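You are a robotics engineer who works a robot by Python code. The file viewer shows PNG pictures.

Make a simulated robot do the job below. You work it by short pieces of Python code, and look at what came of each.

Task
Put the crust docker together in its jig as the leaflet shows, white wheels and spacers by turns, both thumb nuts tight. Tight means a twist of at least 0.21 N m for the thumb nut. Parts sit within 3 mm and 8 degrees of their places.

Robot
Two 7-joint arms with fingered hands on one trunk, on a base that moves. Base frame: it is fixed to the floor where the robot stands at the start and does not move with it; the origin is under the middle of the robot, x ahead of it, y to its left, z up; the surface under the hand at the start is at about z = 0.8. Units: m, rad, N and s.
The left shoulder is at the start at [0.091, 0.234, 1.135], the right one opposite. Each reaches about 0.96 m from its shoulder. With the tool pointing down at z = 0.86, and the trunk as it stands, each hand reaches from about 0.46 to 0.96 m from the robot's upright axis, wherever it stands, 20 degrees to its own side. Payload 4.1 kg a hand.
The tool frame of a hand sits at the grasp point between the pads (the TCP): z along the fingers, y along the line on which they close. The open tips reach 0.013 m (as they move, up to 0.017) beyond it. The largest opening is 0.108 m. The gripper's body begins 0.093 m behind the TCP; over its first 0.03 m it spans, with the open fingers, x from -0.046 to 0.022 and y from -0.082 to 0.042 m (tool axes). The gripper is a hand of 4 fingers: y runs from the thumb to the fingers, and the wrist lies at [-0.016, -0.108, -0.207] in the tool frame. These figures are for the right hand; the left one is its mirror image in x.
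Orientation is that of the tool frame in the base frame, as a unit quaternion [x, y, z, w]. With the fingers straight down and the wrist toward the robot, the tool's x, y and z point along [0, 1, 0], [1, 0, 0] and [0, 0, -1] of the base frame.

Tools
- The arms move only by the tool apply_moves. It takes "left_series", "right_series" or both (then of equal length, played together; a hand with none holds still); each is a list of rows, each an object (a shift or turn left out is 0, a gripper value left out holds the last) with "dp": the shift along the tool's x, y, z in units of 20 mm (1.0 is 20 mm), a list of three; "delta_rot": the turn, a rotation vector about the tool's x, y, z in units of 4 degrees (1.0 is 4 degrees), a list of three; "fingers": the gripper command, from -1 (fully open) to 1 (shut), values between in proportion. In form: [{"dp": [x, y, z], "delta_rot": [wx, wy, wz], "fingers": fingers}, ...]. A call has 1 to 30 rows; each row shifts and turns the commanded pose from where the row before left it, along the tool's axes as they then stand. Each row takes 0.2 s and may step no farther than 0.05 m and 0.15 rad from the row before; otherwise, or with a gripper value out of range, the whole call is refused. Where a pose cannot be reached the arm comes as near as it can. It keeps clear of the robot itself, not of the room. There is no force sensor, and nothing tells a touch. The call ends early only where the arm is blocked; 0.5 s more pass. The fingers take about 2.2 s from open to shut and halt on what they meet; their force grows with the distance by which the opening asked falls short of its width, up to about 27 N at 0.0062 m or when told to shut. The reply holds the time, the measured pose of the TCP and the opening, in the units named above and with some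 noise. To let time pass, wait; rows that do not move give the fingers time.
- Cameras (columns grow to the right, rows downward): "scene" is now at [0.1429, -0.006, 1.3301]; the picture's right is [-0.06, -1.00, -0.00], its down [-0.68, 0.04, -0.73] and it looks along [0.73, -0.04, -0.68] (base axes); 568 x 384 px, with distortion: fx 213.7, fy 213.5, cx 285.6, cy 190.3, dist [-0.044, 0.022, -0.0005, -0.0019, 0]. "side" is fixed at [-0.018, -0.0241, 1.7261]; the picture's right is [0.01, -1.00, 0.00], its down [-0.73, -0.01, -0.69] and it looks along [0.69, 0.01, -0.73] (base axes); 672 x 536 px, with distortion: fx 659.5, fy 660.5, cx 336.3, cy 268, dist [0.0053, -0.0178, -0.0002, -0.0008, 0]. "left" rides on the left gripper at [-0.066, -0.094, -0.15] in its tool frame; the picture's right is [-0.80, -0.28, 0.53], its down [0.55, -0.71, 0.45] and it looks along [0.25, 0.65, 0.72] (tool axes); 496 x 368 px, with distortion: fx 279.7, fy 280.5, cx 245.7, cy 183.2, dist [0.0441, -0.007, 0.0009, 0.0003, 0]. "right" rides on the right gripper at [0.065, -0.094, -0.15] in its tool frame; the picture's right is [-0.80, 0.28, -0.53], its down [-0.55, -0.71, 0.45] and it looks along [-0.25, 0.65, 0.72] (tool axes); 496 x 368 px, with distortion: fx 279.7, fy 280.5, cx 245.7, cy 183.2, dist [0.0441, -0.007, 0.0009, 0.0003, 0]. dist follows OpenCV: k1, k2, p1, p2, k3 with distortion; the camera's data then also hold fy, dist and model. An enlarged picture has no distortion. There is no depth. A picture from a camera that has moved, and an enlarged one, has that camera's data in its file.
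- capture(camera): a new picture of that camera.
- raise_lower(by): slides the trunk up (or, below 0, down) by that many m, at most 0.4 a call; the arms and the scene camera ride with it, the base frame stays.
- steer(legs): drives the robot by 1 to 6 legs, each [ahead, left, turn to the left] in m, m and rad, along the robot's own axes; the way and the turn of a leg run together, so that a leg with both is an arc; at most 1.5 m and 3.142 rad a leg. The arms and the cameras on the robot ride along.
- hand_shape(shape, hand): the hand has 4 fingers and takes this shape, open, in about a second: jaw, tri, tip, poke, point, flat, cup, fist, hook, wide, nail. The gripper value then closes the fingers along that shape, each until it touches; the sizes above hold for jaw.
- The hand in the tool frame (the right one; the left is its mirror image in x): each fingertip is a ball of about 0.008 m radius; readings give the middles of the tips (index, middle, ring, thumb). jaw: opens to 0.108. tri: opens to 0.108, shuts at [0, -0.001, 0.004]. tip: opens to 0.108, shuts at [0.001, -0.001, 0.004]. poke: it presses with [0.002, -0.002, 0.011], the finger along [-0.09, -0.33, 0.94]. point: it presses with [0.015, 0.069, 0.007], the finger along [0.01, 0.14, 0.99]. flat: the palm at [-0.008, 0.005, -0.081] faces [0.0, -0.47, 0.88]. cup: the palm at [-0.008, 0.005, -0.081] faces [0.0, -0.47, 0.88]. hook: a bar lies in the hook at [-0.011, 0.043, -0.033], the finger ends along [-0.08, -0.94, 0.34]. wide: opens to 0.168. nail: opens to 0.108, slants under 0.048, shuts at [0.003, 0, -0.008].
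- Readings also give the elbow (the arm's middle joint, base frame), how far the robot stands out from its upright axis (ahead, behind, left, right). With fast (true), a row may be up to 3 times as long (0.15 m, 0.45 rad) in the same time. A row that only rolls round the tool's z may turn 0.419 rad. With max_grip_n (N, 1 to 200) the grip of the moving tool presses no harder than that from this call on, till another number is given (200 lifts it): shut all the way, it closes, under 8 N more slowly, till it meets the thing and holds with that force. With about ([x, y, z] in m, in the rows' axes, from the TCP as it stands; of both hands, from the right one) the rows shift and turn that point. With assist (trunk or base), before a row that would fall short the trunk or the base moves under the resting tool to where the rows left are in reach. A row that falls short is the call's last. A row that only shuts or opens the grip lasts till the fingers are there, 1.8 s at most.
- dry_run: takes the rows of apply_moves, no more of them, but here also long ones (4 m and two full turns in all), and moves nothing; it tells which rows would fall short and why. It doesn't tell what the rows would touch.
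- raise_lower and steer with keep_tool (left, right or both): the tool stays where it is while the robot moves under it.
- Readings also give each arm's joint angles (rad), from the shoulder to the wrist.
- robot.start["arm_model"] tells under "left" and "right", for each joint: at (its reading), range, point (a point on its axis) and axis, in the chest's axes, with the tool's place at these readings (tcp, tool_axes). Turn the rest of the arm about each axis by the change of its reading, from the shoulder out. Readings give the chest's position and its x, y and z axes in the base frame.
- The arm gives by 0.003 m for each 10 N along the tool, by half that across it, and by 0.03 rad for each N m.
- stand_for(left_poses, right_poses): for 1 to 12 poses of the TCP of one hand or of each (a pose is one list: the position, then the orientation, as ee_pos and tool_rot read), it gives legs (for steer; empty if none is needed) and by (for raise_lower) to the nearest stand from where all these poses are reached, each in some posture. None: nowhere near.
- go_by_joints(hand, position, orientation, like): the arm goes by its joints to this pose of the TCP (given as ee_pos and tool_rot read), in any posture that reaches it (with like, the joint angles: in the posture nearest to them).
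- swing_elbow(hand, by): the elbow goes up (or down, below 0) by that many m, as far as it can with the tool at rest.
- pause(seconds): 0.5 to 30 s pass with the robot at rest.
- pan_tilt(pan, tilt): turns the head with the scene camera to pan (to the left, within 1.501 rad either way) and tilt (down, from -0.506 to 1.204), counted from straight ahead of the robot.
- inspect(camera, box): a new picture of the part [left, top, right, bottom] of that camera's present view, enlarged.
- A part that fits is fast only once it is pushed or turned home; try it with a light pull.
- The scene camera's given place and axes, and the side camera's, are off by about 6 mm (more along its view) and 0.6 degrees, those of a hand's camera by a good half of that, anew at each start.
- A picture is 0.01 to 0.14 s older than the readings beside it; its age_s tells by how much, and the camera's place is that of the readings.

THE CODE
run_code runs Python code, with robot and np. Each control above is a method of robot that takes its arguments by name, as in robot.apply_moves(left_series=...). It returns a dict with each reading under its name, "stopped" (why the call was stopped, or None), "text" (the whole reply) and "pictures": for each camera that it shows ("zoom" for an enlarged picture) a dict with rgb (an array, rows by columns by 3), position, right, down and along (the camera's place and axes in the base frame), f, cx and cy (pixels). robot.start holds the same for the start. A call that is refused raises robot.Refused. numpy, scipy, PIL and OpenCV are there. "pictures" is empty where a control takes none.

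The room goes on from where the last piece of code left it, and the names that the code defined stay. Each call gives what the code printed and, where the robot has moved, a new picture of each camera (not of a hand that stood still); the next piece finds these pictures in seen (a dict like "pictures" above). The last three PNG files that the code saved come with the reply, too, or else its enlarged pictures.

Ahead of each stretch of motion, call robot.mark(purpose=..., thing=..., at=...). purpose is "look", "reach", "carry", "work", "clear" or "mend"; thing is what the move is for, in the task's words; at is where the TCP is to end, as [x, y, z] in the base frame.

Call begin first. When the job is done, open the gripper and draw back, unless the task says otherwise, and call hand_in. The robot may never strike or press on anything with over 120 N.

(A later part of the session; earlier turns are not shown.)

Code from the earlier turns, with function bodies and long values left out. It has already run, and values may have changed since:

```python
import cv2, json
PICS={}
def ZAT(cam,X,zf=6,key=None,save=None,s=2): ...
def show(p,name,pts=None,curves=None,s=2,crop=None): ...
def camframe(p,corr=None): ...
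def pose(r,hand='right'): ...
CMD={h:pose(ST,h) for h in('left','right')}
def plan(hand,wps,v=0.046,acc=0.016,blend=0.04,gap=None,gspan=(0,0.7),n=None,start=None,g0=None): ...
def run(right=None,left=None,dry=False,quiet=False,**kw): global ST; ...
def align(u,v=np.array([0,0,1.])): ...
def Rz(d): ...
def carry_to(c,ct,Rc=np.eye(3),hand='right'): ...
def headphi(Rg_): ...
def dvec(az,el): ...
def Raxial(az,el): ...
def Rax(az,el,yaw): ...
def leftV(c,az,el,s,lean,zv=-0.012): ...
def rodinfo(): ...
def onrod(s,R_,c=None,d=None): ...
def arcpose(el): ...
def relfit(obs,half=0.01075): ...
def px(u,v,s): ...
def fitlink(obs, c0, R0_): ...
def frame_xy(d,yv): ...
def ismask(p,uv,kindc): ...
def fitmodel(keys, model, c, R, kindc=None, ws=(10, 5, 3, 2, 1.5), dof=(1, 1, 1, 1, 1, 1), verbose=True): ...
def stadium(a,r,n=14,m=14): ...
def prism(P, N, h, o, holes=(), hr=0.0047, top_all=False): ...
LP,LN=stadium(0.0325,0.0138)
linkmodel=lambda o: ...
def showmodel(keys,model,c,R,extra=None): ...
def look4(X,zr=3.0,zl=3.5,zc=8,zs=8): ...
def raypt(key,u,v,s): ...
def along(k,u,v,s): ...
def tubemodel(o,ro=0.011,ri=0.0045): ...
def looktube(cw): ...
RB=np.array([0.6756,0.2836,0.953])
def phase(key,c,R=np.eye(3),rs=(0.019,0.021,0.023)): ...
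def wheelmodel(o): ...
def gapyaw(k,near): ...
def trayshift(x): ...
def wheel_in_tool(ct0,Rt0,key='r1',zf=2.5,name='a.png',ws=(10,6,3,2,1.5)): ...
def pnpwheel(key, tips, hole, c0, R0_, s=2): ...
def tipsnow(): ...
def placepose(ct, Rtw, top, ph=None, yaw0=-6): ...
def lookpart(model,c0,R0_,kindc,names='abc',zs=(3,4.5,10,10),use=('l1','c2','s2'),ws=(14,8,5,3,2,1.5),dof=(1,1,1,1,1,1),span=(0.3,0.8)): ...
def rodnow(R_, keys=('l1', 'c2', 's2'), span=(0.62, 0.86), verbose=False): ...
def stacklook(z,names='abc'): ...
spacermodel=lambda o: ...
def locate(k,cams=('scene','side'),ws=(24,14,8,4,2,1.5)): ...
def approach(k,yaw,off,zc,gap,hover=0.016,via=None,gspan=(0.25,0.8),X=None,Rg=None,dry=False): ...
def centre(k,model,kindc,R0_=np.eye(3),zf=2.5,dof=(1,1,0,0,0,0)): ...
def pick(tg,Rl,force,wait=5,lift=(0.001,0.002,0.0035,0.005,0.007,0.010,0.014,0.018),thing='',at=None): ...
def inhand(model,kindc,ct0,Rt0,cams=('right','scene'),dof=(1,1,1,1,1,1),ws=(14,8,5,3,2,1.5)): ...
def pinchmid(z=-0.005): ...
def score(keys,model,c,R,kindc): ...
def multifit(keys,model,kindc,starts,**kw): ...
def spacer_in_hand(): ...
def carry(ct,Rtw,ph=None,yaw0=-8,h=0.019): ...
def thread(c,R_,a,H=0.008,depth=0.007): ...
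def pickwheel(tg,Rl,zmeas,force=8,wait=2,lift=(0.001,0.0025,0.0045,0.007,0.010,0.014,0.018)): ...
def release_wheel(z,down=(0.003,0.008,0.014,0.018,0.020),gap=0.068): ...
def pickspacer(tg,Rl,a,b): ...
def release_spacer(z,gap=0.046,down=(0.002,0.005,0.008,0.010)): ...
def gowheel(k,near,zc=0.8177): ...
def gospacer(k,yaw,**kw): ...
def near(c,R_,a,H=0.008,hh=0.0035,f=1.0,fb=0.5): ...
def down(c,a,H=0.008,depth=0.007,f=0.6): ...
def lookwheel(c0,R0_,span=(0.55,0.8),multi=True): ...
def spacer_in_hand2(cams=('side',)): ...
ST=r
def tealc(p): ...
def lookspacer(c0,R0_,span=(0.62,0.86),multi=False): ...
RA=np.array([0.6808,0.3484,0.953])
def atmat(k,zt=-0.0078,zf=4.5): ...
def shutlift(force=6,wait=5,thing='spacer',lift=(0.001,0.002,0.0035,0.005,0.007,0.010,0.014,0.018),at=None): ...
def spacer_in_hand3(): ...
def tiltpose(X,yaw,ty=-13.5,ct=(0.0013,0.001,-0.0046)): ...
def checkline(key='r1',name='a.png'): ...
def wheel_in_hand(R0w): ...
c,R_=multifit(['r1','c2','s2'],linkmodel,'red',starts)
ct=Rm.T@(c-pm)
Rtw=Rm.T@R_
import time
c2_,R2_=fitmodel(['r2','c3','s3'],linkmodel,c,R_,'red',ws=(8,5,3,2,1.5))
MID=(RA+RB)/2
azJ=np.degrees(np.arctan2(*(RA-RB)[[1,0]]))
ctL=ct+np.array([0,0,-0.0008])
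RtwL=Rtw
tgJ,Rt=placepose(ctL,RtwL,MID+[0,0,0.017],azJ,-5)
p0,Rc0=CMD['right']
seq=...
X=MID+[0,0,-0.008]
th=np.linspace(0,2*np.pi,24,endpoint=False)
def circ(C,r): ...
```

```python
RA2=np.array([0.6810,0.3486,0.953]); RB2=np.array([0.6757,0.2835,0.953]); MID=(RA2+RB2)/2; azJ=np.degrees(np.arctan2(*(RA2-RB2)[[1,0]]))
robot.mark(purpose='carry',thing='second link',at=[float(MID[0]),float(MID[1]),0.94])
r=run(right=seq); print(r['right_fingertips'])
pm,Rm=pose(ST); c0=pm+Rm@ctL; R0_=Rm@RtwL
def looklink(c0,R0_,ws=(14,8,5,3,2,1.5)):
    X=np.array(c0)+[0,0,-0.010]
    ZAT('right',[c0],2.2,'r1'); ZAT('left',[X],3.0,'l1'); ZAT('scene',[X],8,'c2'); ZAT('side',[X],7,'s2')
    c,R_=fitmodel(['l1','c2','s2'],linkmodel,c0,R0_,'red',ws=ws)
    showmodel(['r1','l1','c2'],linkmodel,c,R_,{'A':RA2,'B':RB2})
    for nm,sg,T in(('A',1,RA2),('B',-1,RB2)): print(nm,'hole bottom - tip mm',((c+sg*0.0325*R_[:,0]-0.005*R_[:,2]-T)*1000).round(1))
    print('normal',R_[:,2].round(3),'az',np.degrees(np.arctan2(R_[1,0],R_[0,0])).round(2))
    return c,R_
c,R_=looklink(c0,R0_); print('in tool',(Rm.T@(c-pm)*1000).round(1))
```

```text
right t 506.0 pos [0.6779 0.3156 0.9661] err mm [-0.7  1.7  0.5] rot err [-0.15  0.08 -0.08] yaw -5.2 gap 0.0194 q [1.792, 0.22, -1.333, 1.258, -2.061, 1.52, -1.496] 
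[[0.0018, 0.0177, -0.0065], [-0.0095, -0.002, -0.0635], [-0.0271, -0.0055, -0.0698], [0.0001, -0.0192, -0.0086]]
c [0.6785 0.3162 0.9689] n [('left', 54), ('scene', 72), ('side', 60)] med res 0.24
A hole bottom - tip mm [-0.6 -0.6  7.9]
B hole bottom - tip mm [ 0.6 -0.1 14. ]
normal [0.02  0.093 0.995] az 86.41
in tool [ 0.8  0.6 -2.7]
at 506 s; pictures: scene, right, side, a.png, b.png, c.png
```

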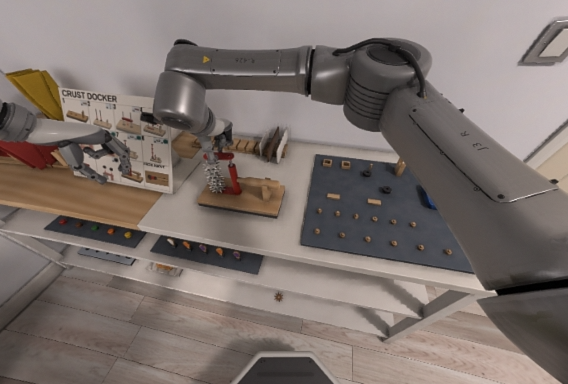

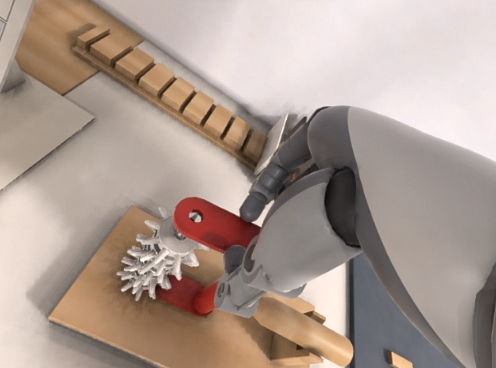

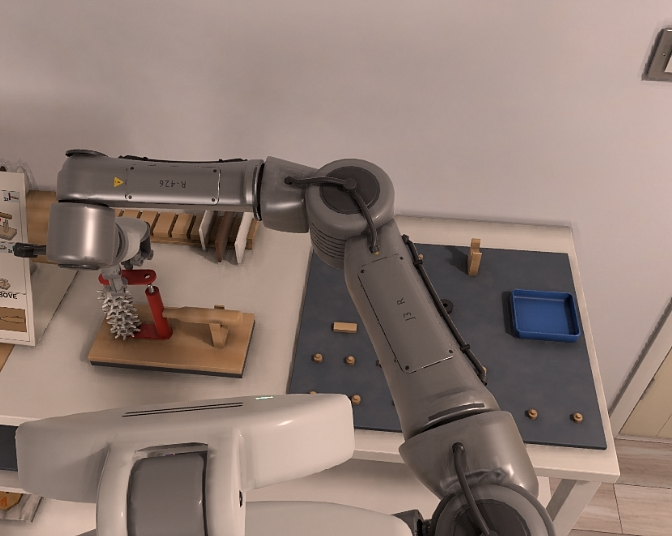

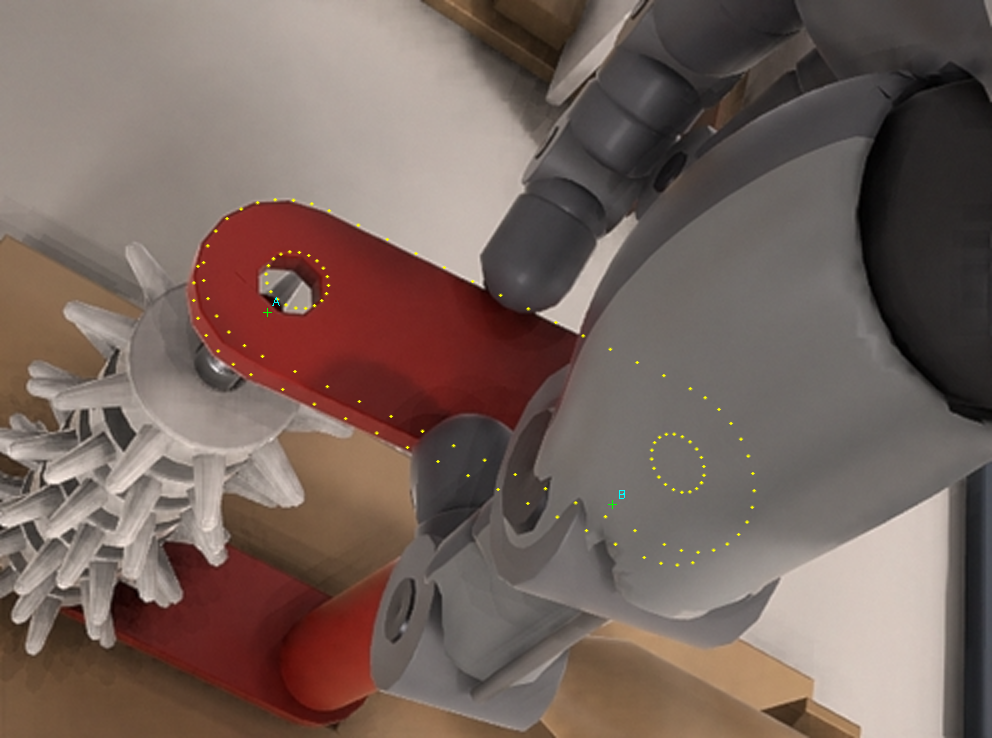

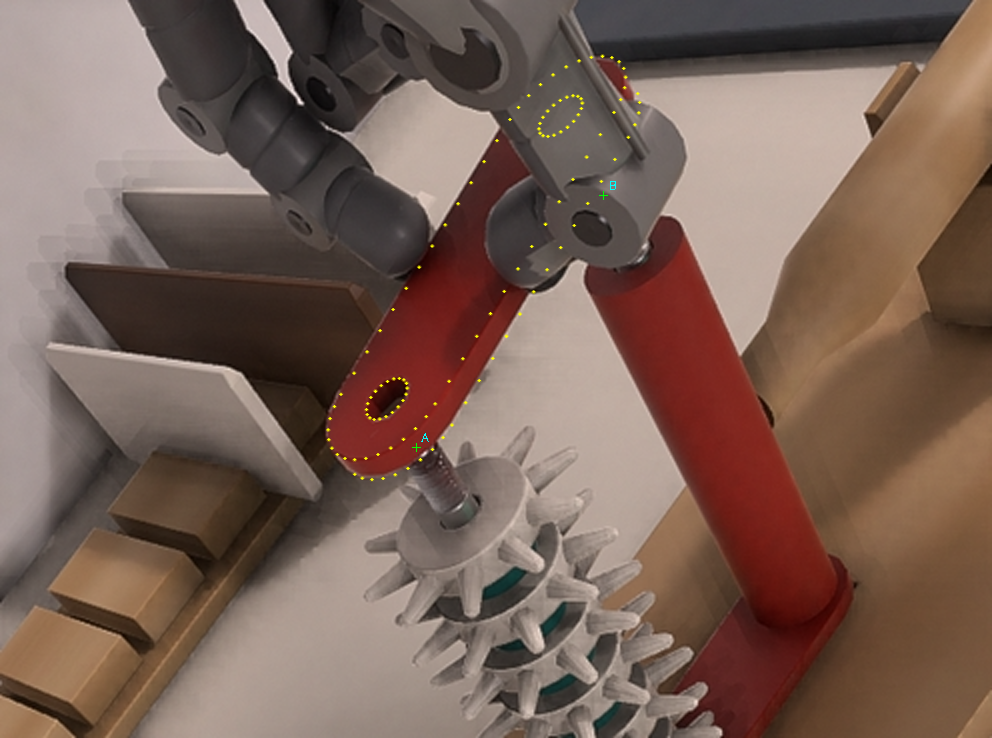

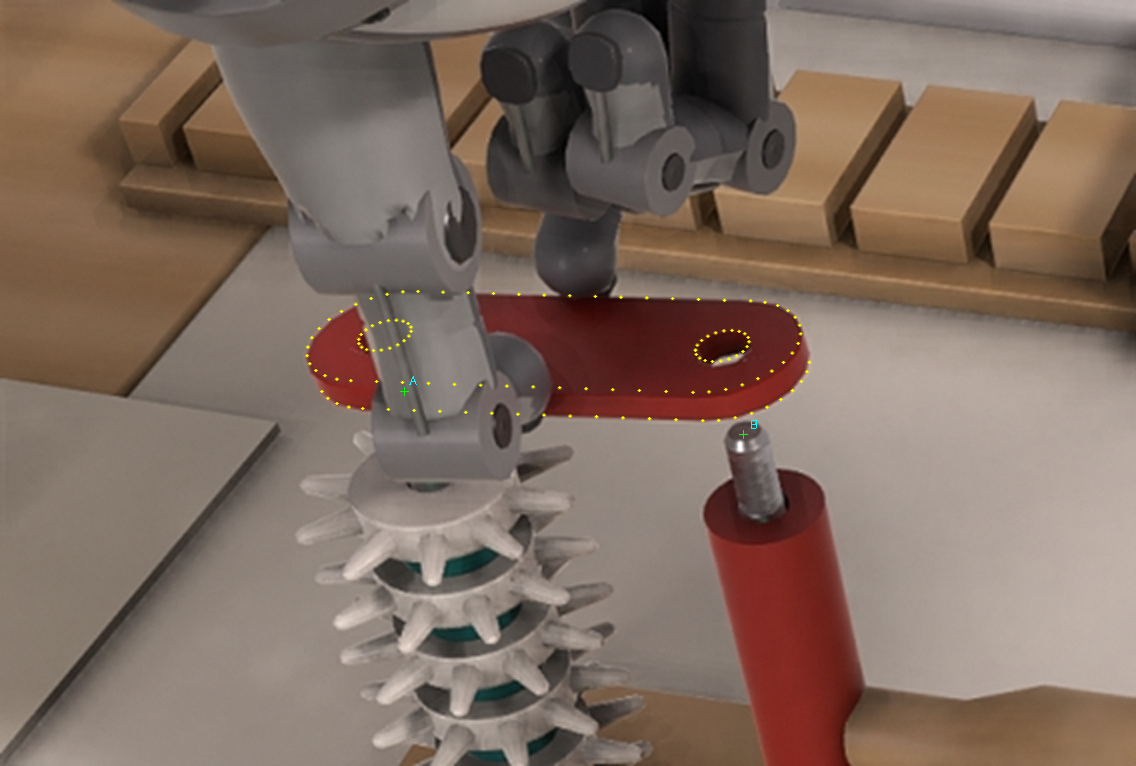

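```python
def linkmove(c,R_,h,f=1.0):
    n=R_[:,2]*f+np.array([0,0,1.])*(1-f); Rc=align(n); W=Rc@R_
    Rc=Rz(azJ-np.degrees(np.arctan2(W[1,0],W[0,0])))@Rc
    q,Rn=carry_to(c,MID+[0,0,h+0.005],Rc); return q,Rn,MID+[0,0,h+0.005],Rc@R_
q,Rn,c0,R0_=linkmove(c,R_,0.0035)
r=run(right=plan('right',[(q,Rn)],v=0.006,acc=0.004)); print(r['right_fingertips'])
c,R_=looklink(c0,R0_,ws=(10,6,4,3,2,1.5))
```

```text
right t 507.8 pos [0.6782 0.3165 0.9599] err mm [-0.3  2.4  1.9] rot err [-0.22 -0.15 -0.13] yaw -6.5 gap 0.0194 q [1.763, 0.253, -1.333, 1.333, -2.108, 1.478, -1.388] 
[[0.0018, 0.0177, -0.0065], [-0.0095, -0.002, -0.0635], [-0.0271, -0.0055, -0.0698], [0.0001, -0.0192, -0.0086]]
c [0.6795 0.3161 0.9617] n [('left', 59), ('scene', 78), ('side', 61)] med res 0.28
A hole bottom - tip mm [1.  0.  4.1]
B hole bottom - tip mm [1.7 0.3 3.4]
normal [-0.028 -0.009  1.   ] az 85.95
at 508 s; pictures: scene, right, side, a.png, b.png, c.png
```

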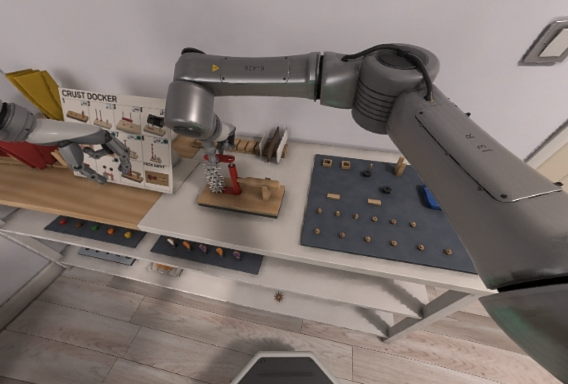

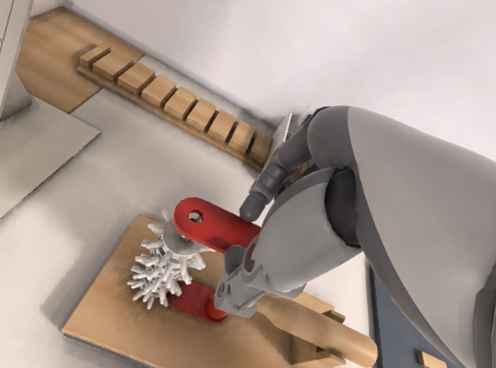

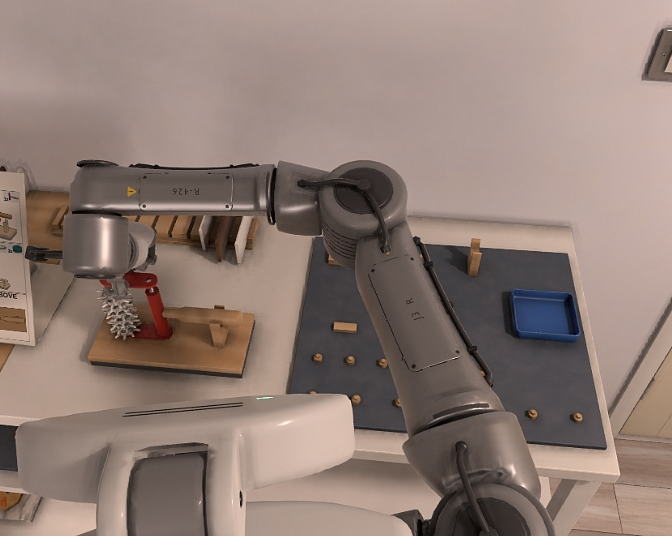

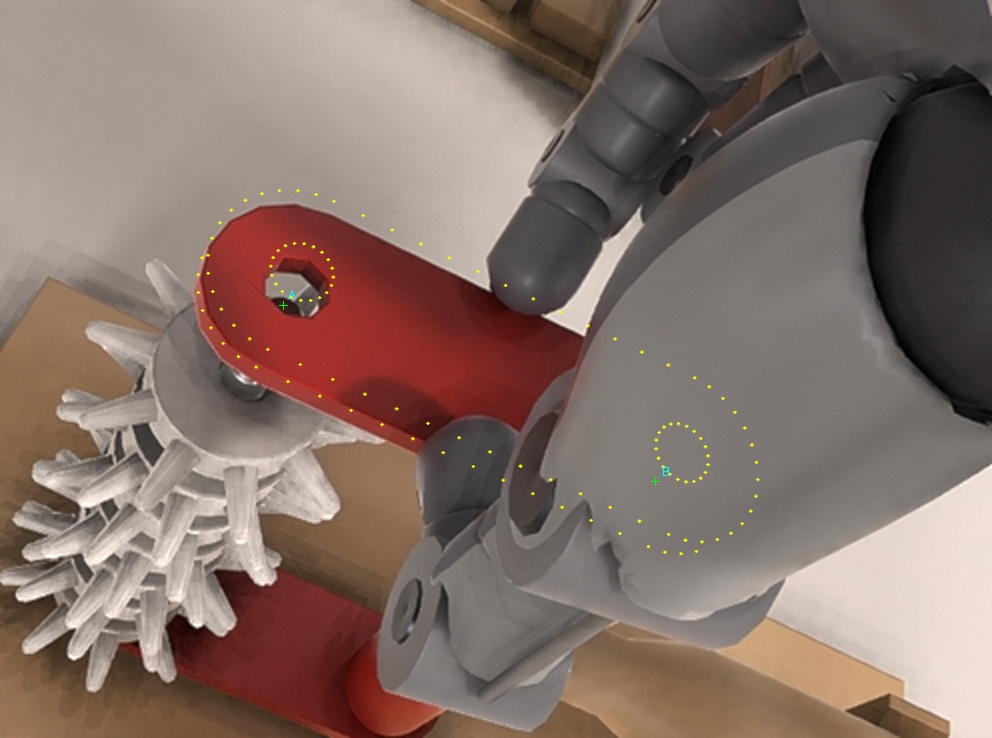

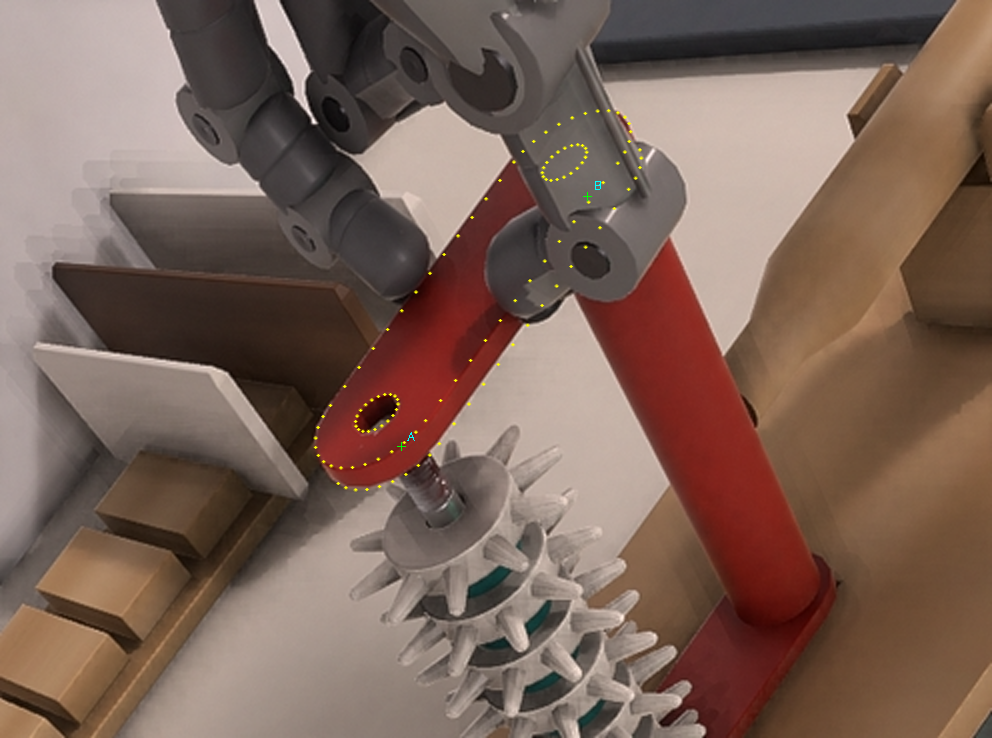

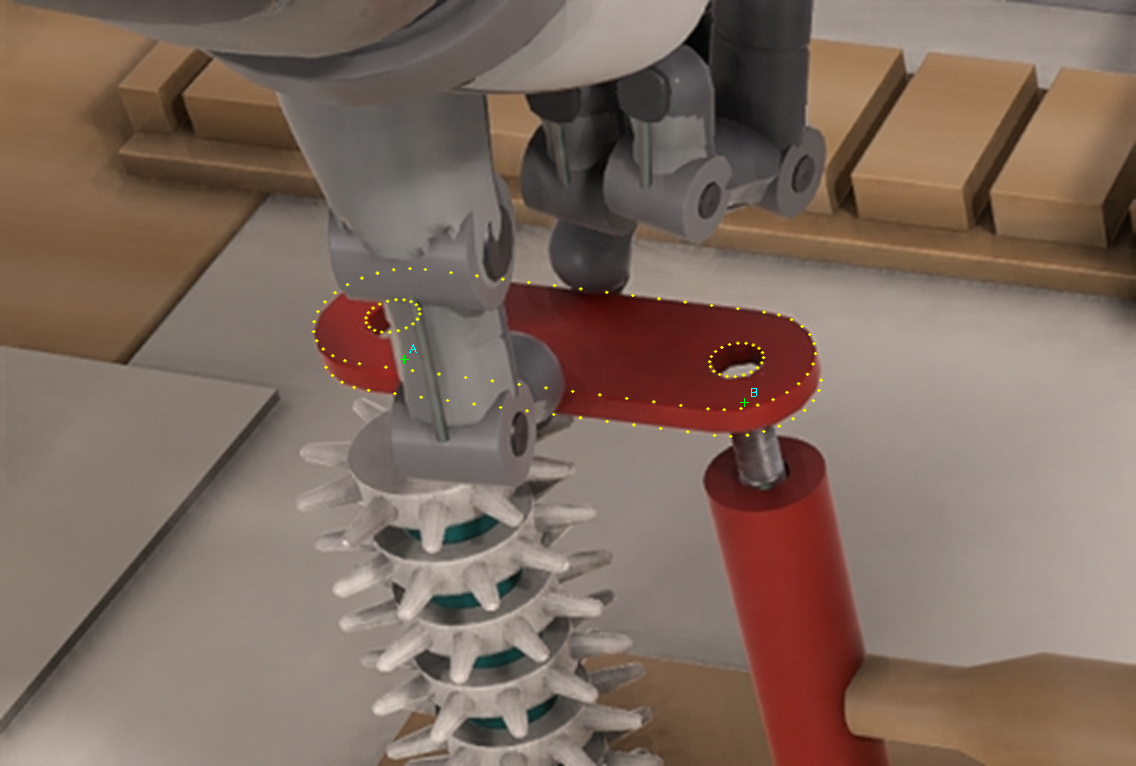

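```python
def regpic(cam,ref,key,X,zf,roi):
    # new picture, given the camera data of the reference picture, shifted by matching a static region
    p=ZAT(cam,[X],zf); q=PICS[ref]
    g=lambda a: cv2.cvtColor(a['rgb'],cv2.COLOR_RGB2GRAY).astype('float32')
    x0,y0,x1,y1=roi; T=g(q)[y0:y1,x0:x1]; m=cv2.matchTemplate(g(p),T,cv2.TM_CCOEFF_NORMED); _,mx,_,(u,v)=cv2.minMaxLoc(m)
    du=0.5*(m[v,u-1]-m[v,u+1])/(m[v,u-1]-2*m[v,u]+m[v,u+1]); dv=0.5*(m[v-1,u]-m[v+1,u])/(m[v-1,u]-2*m[v,u]+m[v+1,u])
    sh=np.array([u+du-x0,v+dv-y0]); n=dict(q); n['rgb']=p['rgb']; n['cx']=q['cx']+sh[0]; n['cy']=q['cy']+sh[1]; PICS[key]=n
    print(cam,'shift',sh.round(2),'match %.3f'%mx,'f',round(p['f'],1),round(q['f'],1)); return n
X0=(RA+RB)/2+[0,0,-0.008]
def regall():
    regpic('left','l0','l1',X0,3.2,(320,200,430,350)); regpic('scene','c0','c2',X0,9,(350,280,480,375)); regpic('side','s0','s2',X0,8,(440,370,620,520))
regall()
for h in(0.004,0.0045,0.005,0.006):
    lm=lambda o,h=h: prism(LP,LN,h,o,holes=[(0.0325,0),(-0.0325,0)],top_all=True)
    cc,RR=fitmodel(['l1','c2','s2'],lm,c,R_,'red',ws=(6,4,3,2,1.5))
    print(h,[((cc+sg*0.0325*RR[:,0]-h*RR[:,2]-T)*1000).round(1) for sg,T in((1,RA2),(-1,RB2))],RR[:,2].round(3))
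lm5=lambda o: prism(LP,LN,0.005,o,holes=[(0.0325,0),(-0.0325,0)],top_all=True)
c,R_=fitmodel(['l1','c2','s2'],lm5,c,R_,'red',ws=(6,4,3,2,1.5))
showmodel(['s2','l1','c2'],lm5,c,R_,{'A':RA2,'B':RB2})
```

```text
left shift [-2.08 -4.89] match 0.930 f 902.3 901.8
scene shift [-3.21 -0.57] match 0.955 f 1905.8 1905.8
side shift [0.25 0.02] match 0.926 f 5285.8 5285.8
c [0.6778 0.3152 0.9629] n [('left', 40), ('scene', 75), ('side', 64)] med res 0.39
0.004 [array([ 0.4, -1.2,  4.9]), array([-1.5, -0.7,  6.9])] [-0.016  0.033  0.999]
c [0.6782 0.3153 0.9626] n [('left', 39), ('scene', 74), ('side', 67)] med res 0.4
0.0045 [array([ 0.3, -1. ,  4.5]), array([-0.4, -0.6,  5.6])] [-0.032  0.021  0.999]
c [0.6784 0.3154 0.9626] n [('left', 39), ('scene', 71), ('side', 61)] med res 0.34
0.005 [array([ 0.6, -1. ,  4. ]), array([-0.4, -0.6,  5.2])] [-0.016  0.021  1.   ]
c [0.678  0.3152 0.9629] n [('left', 41), ('scene', 61), ('side', 61)] med res 0.36
0.006 [array([ 0.4, -1.2,  3.3]), array([-1. , -0.7,  4.6])] [-0.005  0.021  1.   ]
c [0.6784 0.3154 0.9626] n [('left', 39), ('scene', 71), ('side', 61)] med res 0.34
at 508 s; pictures: a.png, b.png, c.png
```

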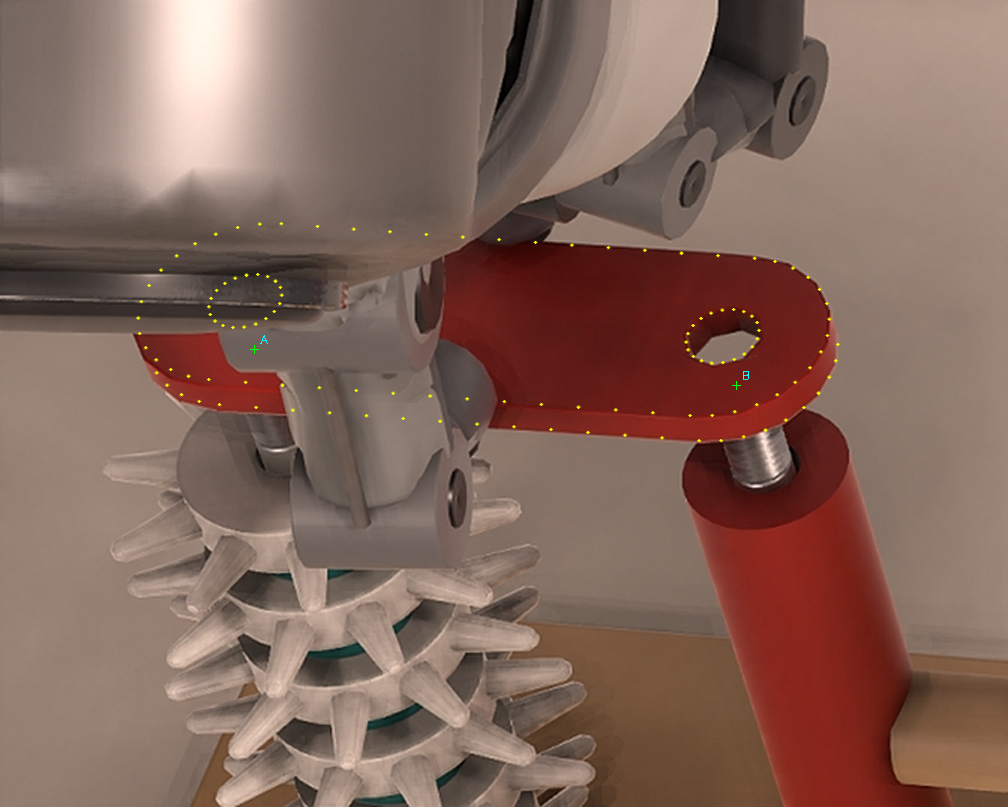

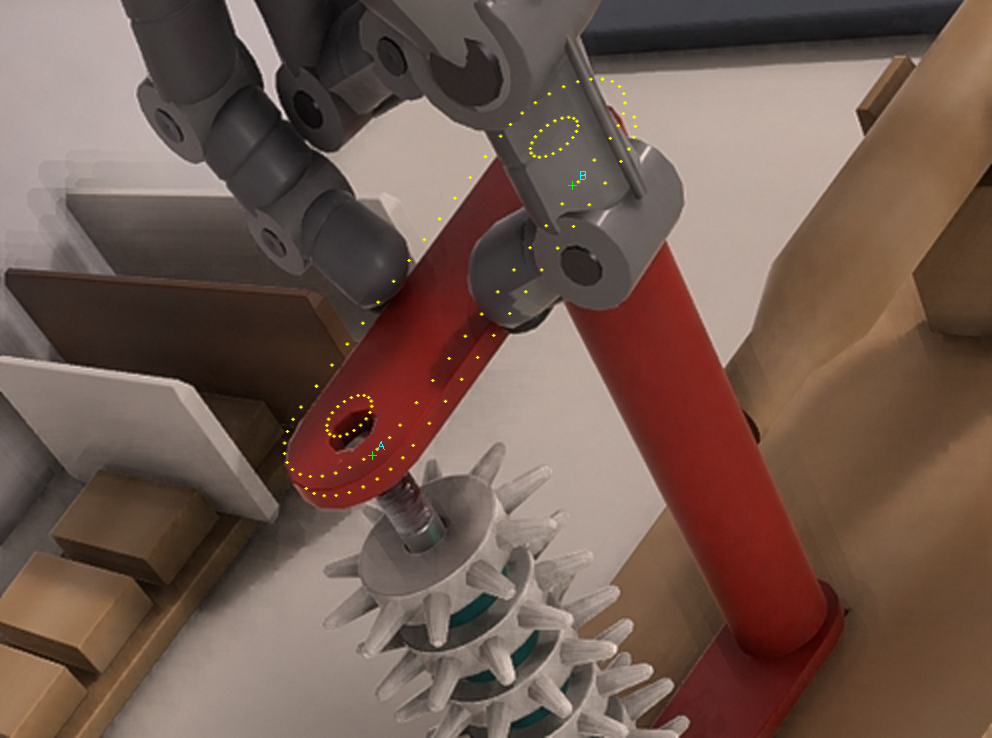

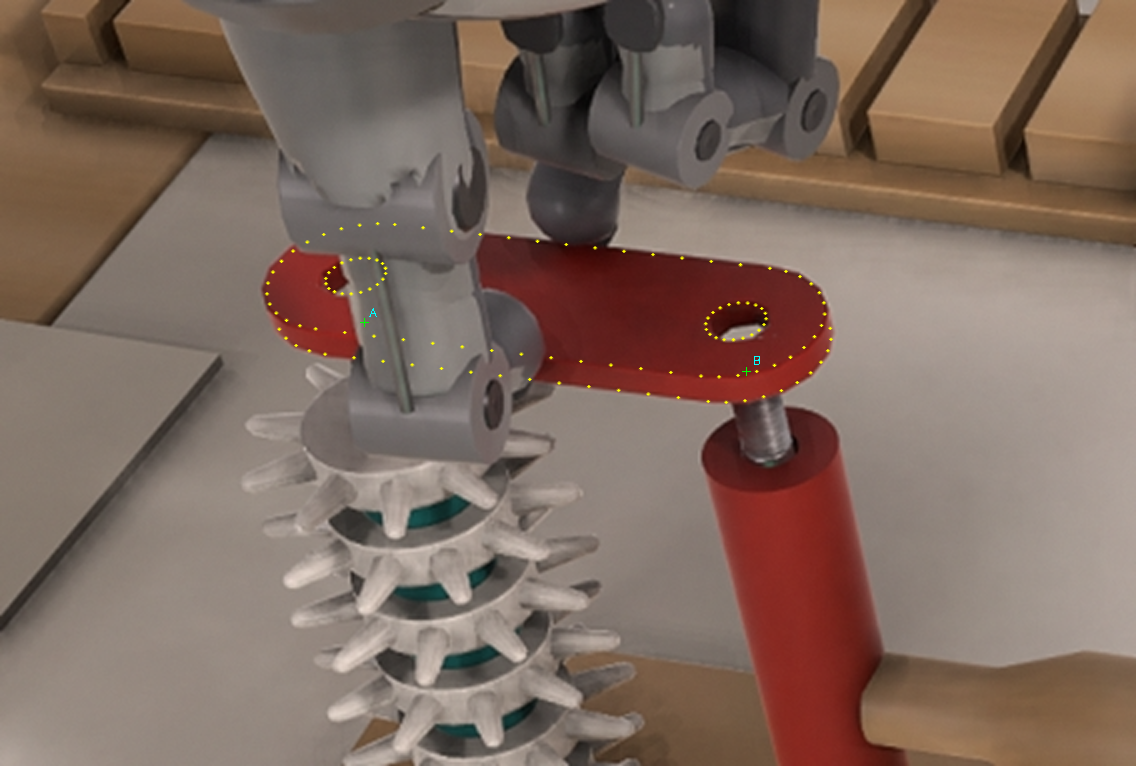

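```python
los=c-camframe(PICS['c2'])[0]; los/=np.linalg.norm(los)
for t in(0,0.002,0.004):
    cc,RR=fitmodel(['l1','c2','s2'],lm5,c+t*los,R_,'red',ws=(8,5,3,2,1.5))
    print(t,round(score(['l1','c2','s2'],lm5,cc,RR,'red'),1),[((cc+sg*0.0325*RR[:,0]-0.005*RR[:,2]-T)*1000).round(1) for sg,T in((1,RA2),(-1,RB2))],RR[:,2].round(3))
c,R_=multifit(['l1','c2','s2'],lm5,'red',[(c+t*los,R_) for t in(0,0.001,0.002,0.003,0.004)],ws=(8,5,3,2,1.5))
print([((c+sg*0.0325*R_[:,0]-0.005*R_[:,2]-T)*1000).round(1) for sg,T in((1,RA2),(-1,RB2))],R_[:,2].round(3))
showmodel(['s2','l1','c2'],lm5,c,R_,{'A':RA2,'B':RB2,'A0':RA2-[0,0,0.0197],'B0':RB2-[0,0,0.016]})
```

```text
c [0.678  0.3152 0.9627] n [('left', 45), ('scene', 77), ('side', 62)] med res 0.35
0 32.0 [array([ 0.2, -1.3,  3.7]), array([-1.3, -0.8,  5.7])] [0.034 0.027 0.999]
c [0.6779 0.3151 0.9629] n [('left', 38), ('scene', 75), ('side', 63)] med res 0.39
0.002 35.3 [array([ 0.4, -1.4,  3.9]), array([-1.5, -0.9,  6. ])] [0.024 0.03  0.999]
c [0.679  0.3157 0.9621] n [('left', 37), ('scene', 76), ('side', 62)] med res 0.36
0.004 30.9 [array([ 1.6, -0.7,  3.1]), array([-0.2, -0.2,  5.2])] [-0.01   0.034  0.999]
score 36.6
[array([ 0.2, -1.3,  3.8]), array([-1.4, -0.8,  5.8])] [0.033 0.028 0.999]
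at 508 s; pictures: a.png, b.png, c.png
```

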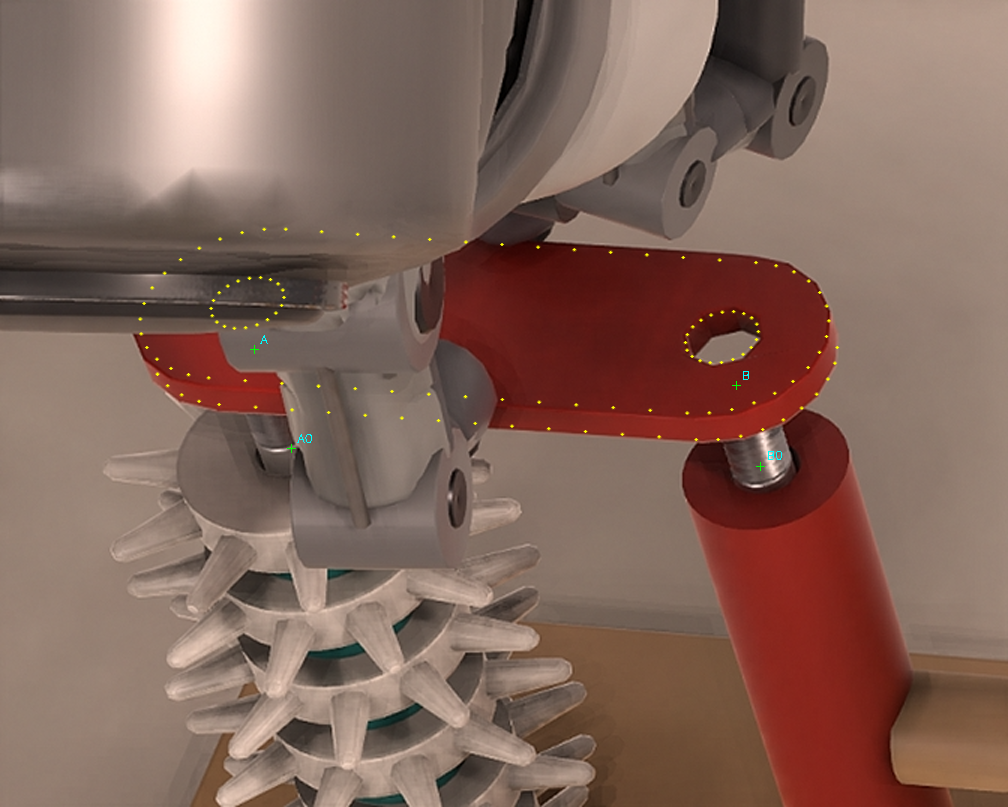

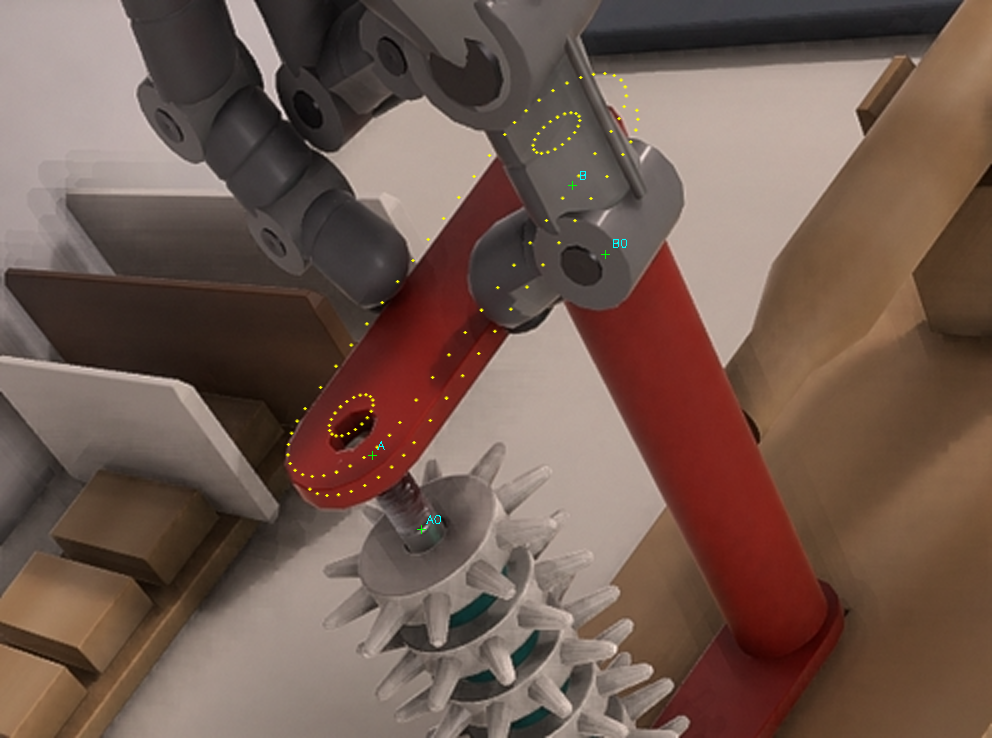

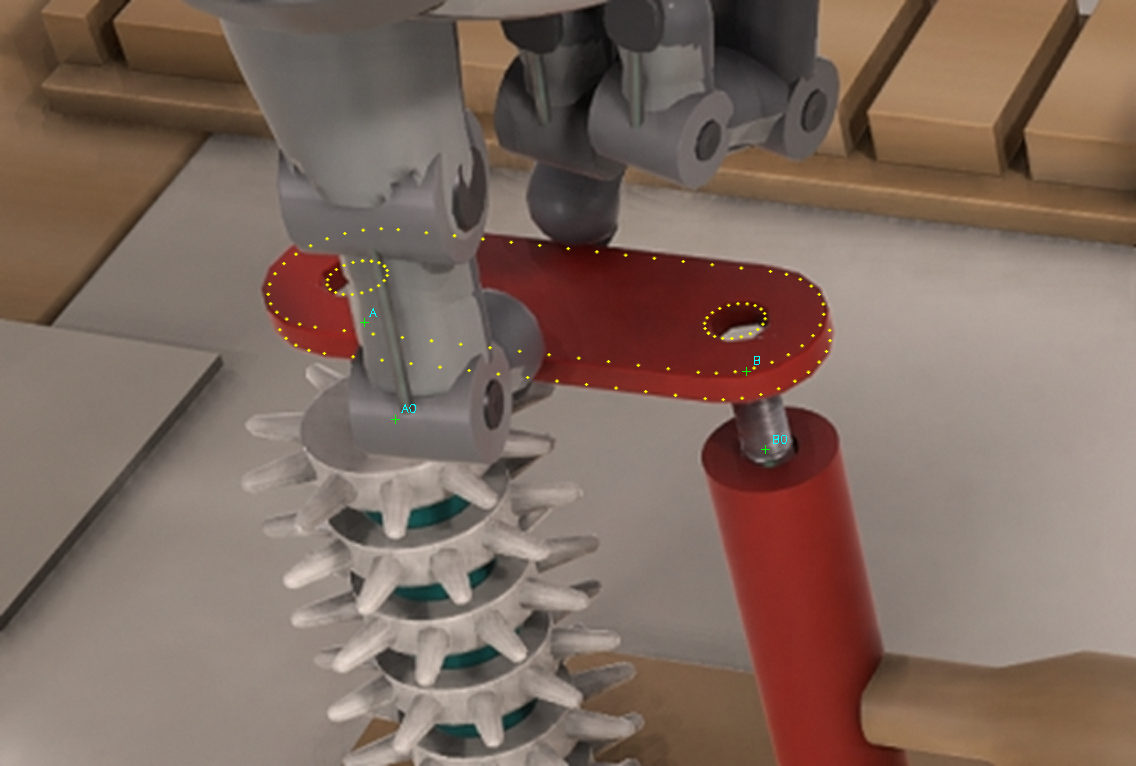

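```python
cc,d=fitlink([('l1',2,1,(352,431)),('c2',2,-1,(736,322)),('s2',1.5,-1,(723,336)),('c2',2,1,(356,277))],c,R_)
print([((cc+sg*0.0325*d-T)*1000).round(1) for sg,T in((1,RA2),(-1,RB2))])
Rg=np.c_[d,np.cross([0,0,1.],d)/np.linalg.norm(np.cross([0,0,1.],d)),[0,0,1.]]; Rg[:,2]=np.cross(Rg[:,0],Rg[:,1])
cc,RR=fitmodel(['l1','c2','s2'],lm5,cc,Rg,'red',ws=(4,3,2,1.5))
print(round(score(['l1','c2','s2'],lm5,cc,RR,'red'),1),[((cc+sg*0.0325*RR[:,0]-0.005*RR[:,2]-T)*1000).round(1) for sg,T in((1,RA2),(-1,RB2))],RR[:,2].round(3))
showmodel(['s2','l1','c2'],lm5,cc,RR,{'A':RA2,'B':RB2})
ZAT('right',[RA2],6,'r2','a.png')
print(ST['text'])
```

```text
centre [0.6798 0.3163 0.9605] az 85.2 el -1.4 res mm [-0.76 -0.52  0.05  0.16 -0.15 -0.16  0.    1.  ]
[array([1.6, 0. , 6.6]), array([1.4, 0.4, 8.3])]
c [0.6794 0.3159 0.9605] n [('left', 48), ('scene', 71), ('side', 59)] med res 0.43
38.3 [array([ 1.4, -0.5,  1.5]), array([ 1.1, -0.1,  3.6])] [-0.026  0.036  0.999]
clock: 507.8
left_ee_pos: [0.5379, 0.5212, 1.0007]
left_tool_rot: [0.873, 0.487, 0.0, 0.002]
left_finger_gap: 0.0266
left_shape: tri
left_fingertips: [[-0.009, 0.0226, 0.0059], [0.0103, 0.0223, 0.0041], [0.027, -0.0071, -0.0602], [0.0014, -0.0233, 0.0043]]
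left_joint angles: [2.04, 1.868, -2.201, 1.878, -0.962, 0.757, 2.532]
left_elbow: [0.1305, 0.6642, 1.2593]
right_ee_pos: [0.6782, 0.3165, 0.9599]
right_tool_rot: [0.742, 0.665, 0.076, -0.03]
right_finger_gap: 0.0194
right_shape: nail
right_fingertips: [[0.0018, 0.0177, -0.0065], [-0.0095, -0.002, -0.0635], [-0.0271, -0.0055, -0.0698], [0.0001, -0.0192, -0.0086]]
right_joint angles: [1.763, 0.253, -1.333, 1.333, -2.108, 1.478, -1.388]
right_elbow: [0.5601, -0.0478, 1.2068]
right joints allow a turn about the tool's z of: [1.396, -1.222]
trunk travel left (down, up): [-0.625, 0.315]
robot x, y, heading: [0.0809, 0.0559, 0.115]
stands out: [0.683, 0.289, 0.673, 0.306]
chest position: [0.0833, 0.0597, 1.1191]
chest axes: [[0.9929, 0.1186, -0.0037], [-0.1186, 0.9929, -0.0025], [0.0034, 0.003, 1.0]]
head pan, tilt: [0.002, 0.798]
at 508 s; pictures: b.png, c.png, a.png
```

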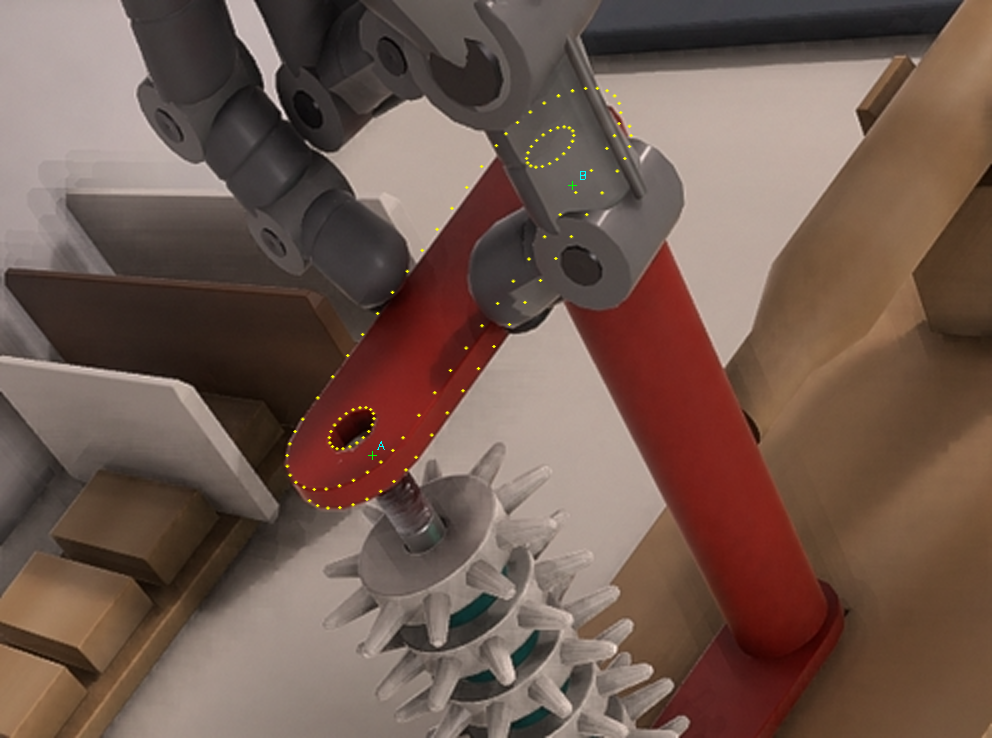

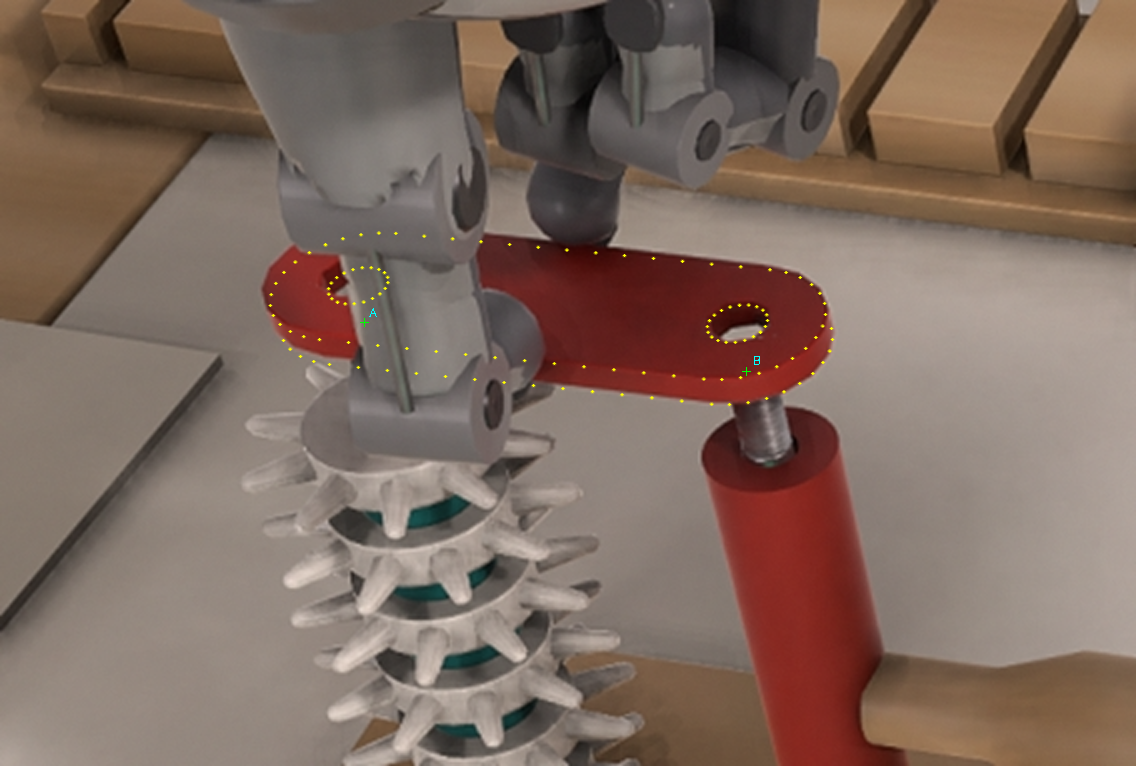

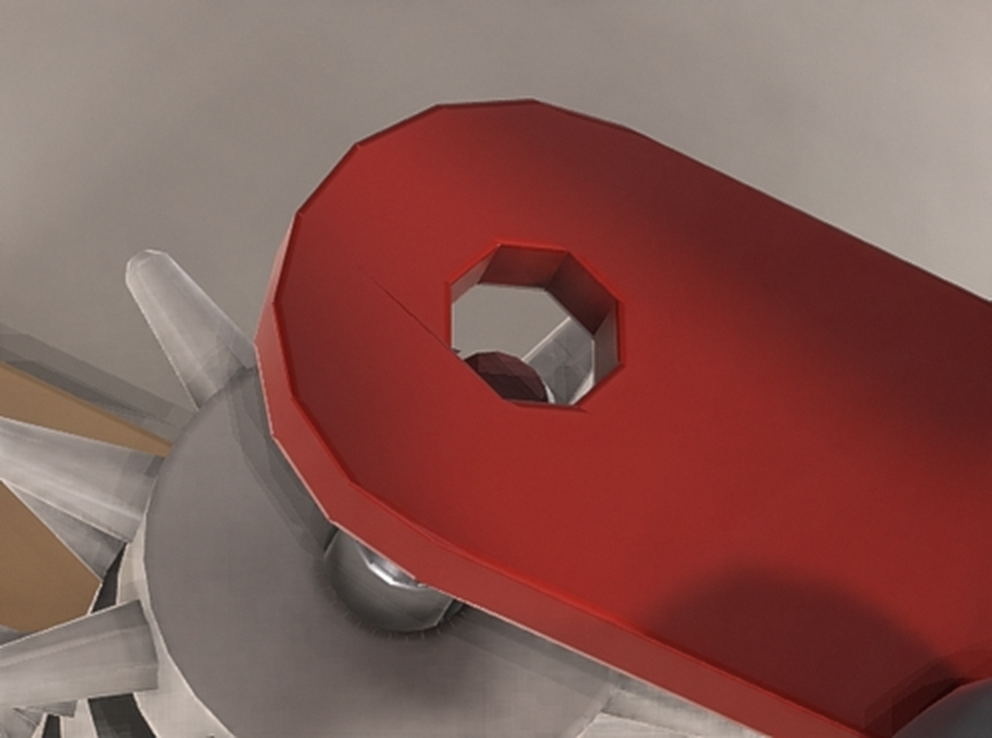

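```python
p0,Rc0=CMD['right']; d=np.array([-0.0012,0.0001,0])
r=run(right=[(p0+d+[0,0,-z],Rc0,0.0) for z in(0.0005,0.002,0.004,0.006,0.0085,0.011)]); print(r['right_fingertips'])
regall()
c0=np.array([MID[0],MID[1],0.9615-0.011]); R0_=Rz(azJ)
c,R_=fitmodel(['l1','c2','s2'],lm5,c0,R0_,'red',ws=(10,6,4,3,2,1.5))
print([((c+sg*0.0325*R_[:,0]-0.005*R_[:,2]-T)*1000).round(1) for sg,T in((1,RA2),(-1,RB2))],R_[:,2].round(3))
showmodel(['s2','l1','c2'],lm5,c,R_,{'A':RA2,'B':RB2})
```

```text
right t 509.3 pos [0.6756 0.3159 0.9474] err mm [-1.7  1.7  0.4] rot err [-0.22 -0.13 -0.29] yaw -6.7 gap 0.0194 q [1.751, 0.244, -1.346, 1.335, -2.119, 1.471, -1.372] 
[[0.0018, 0.0177, -0.0065], [-0.0095, -0.002, -0.0635], [-0.0271, -0.0055, -0.0698], [0.0001, -0.0192, -0.0086]]
left shift [-2.04 -4.95] match 0.927 f 902.3 901.8
scene shift [-3.28 -0.57] match 0.956 f 1905.8 1905.8
side shift [0.23 0.01] match 0.926 f 5285.8 5285.8
c [0.6784 0.317  0.9503] n [('left', 30), ('scene', 55), ('side', 52)] med res 0.4
[array([-1.9,  0.9, -7.2]), array([ 1. ,  1.1, -8.3])] [ 0.095 -0.02   0.995]
at 509 s; pictures: scene, right, side, a.png, b.png, c.png
```

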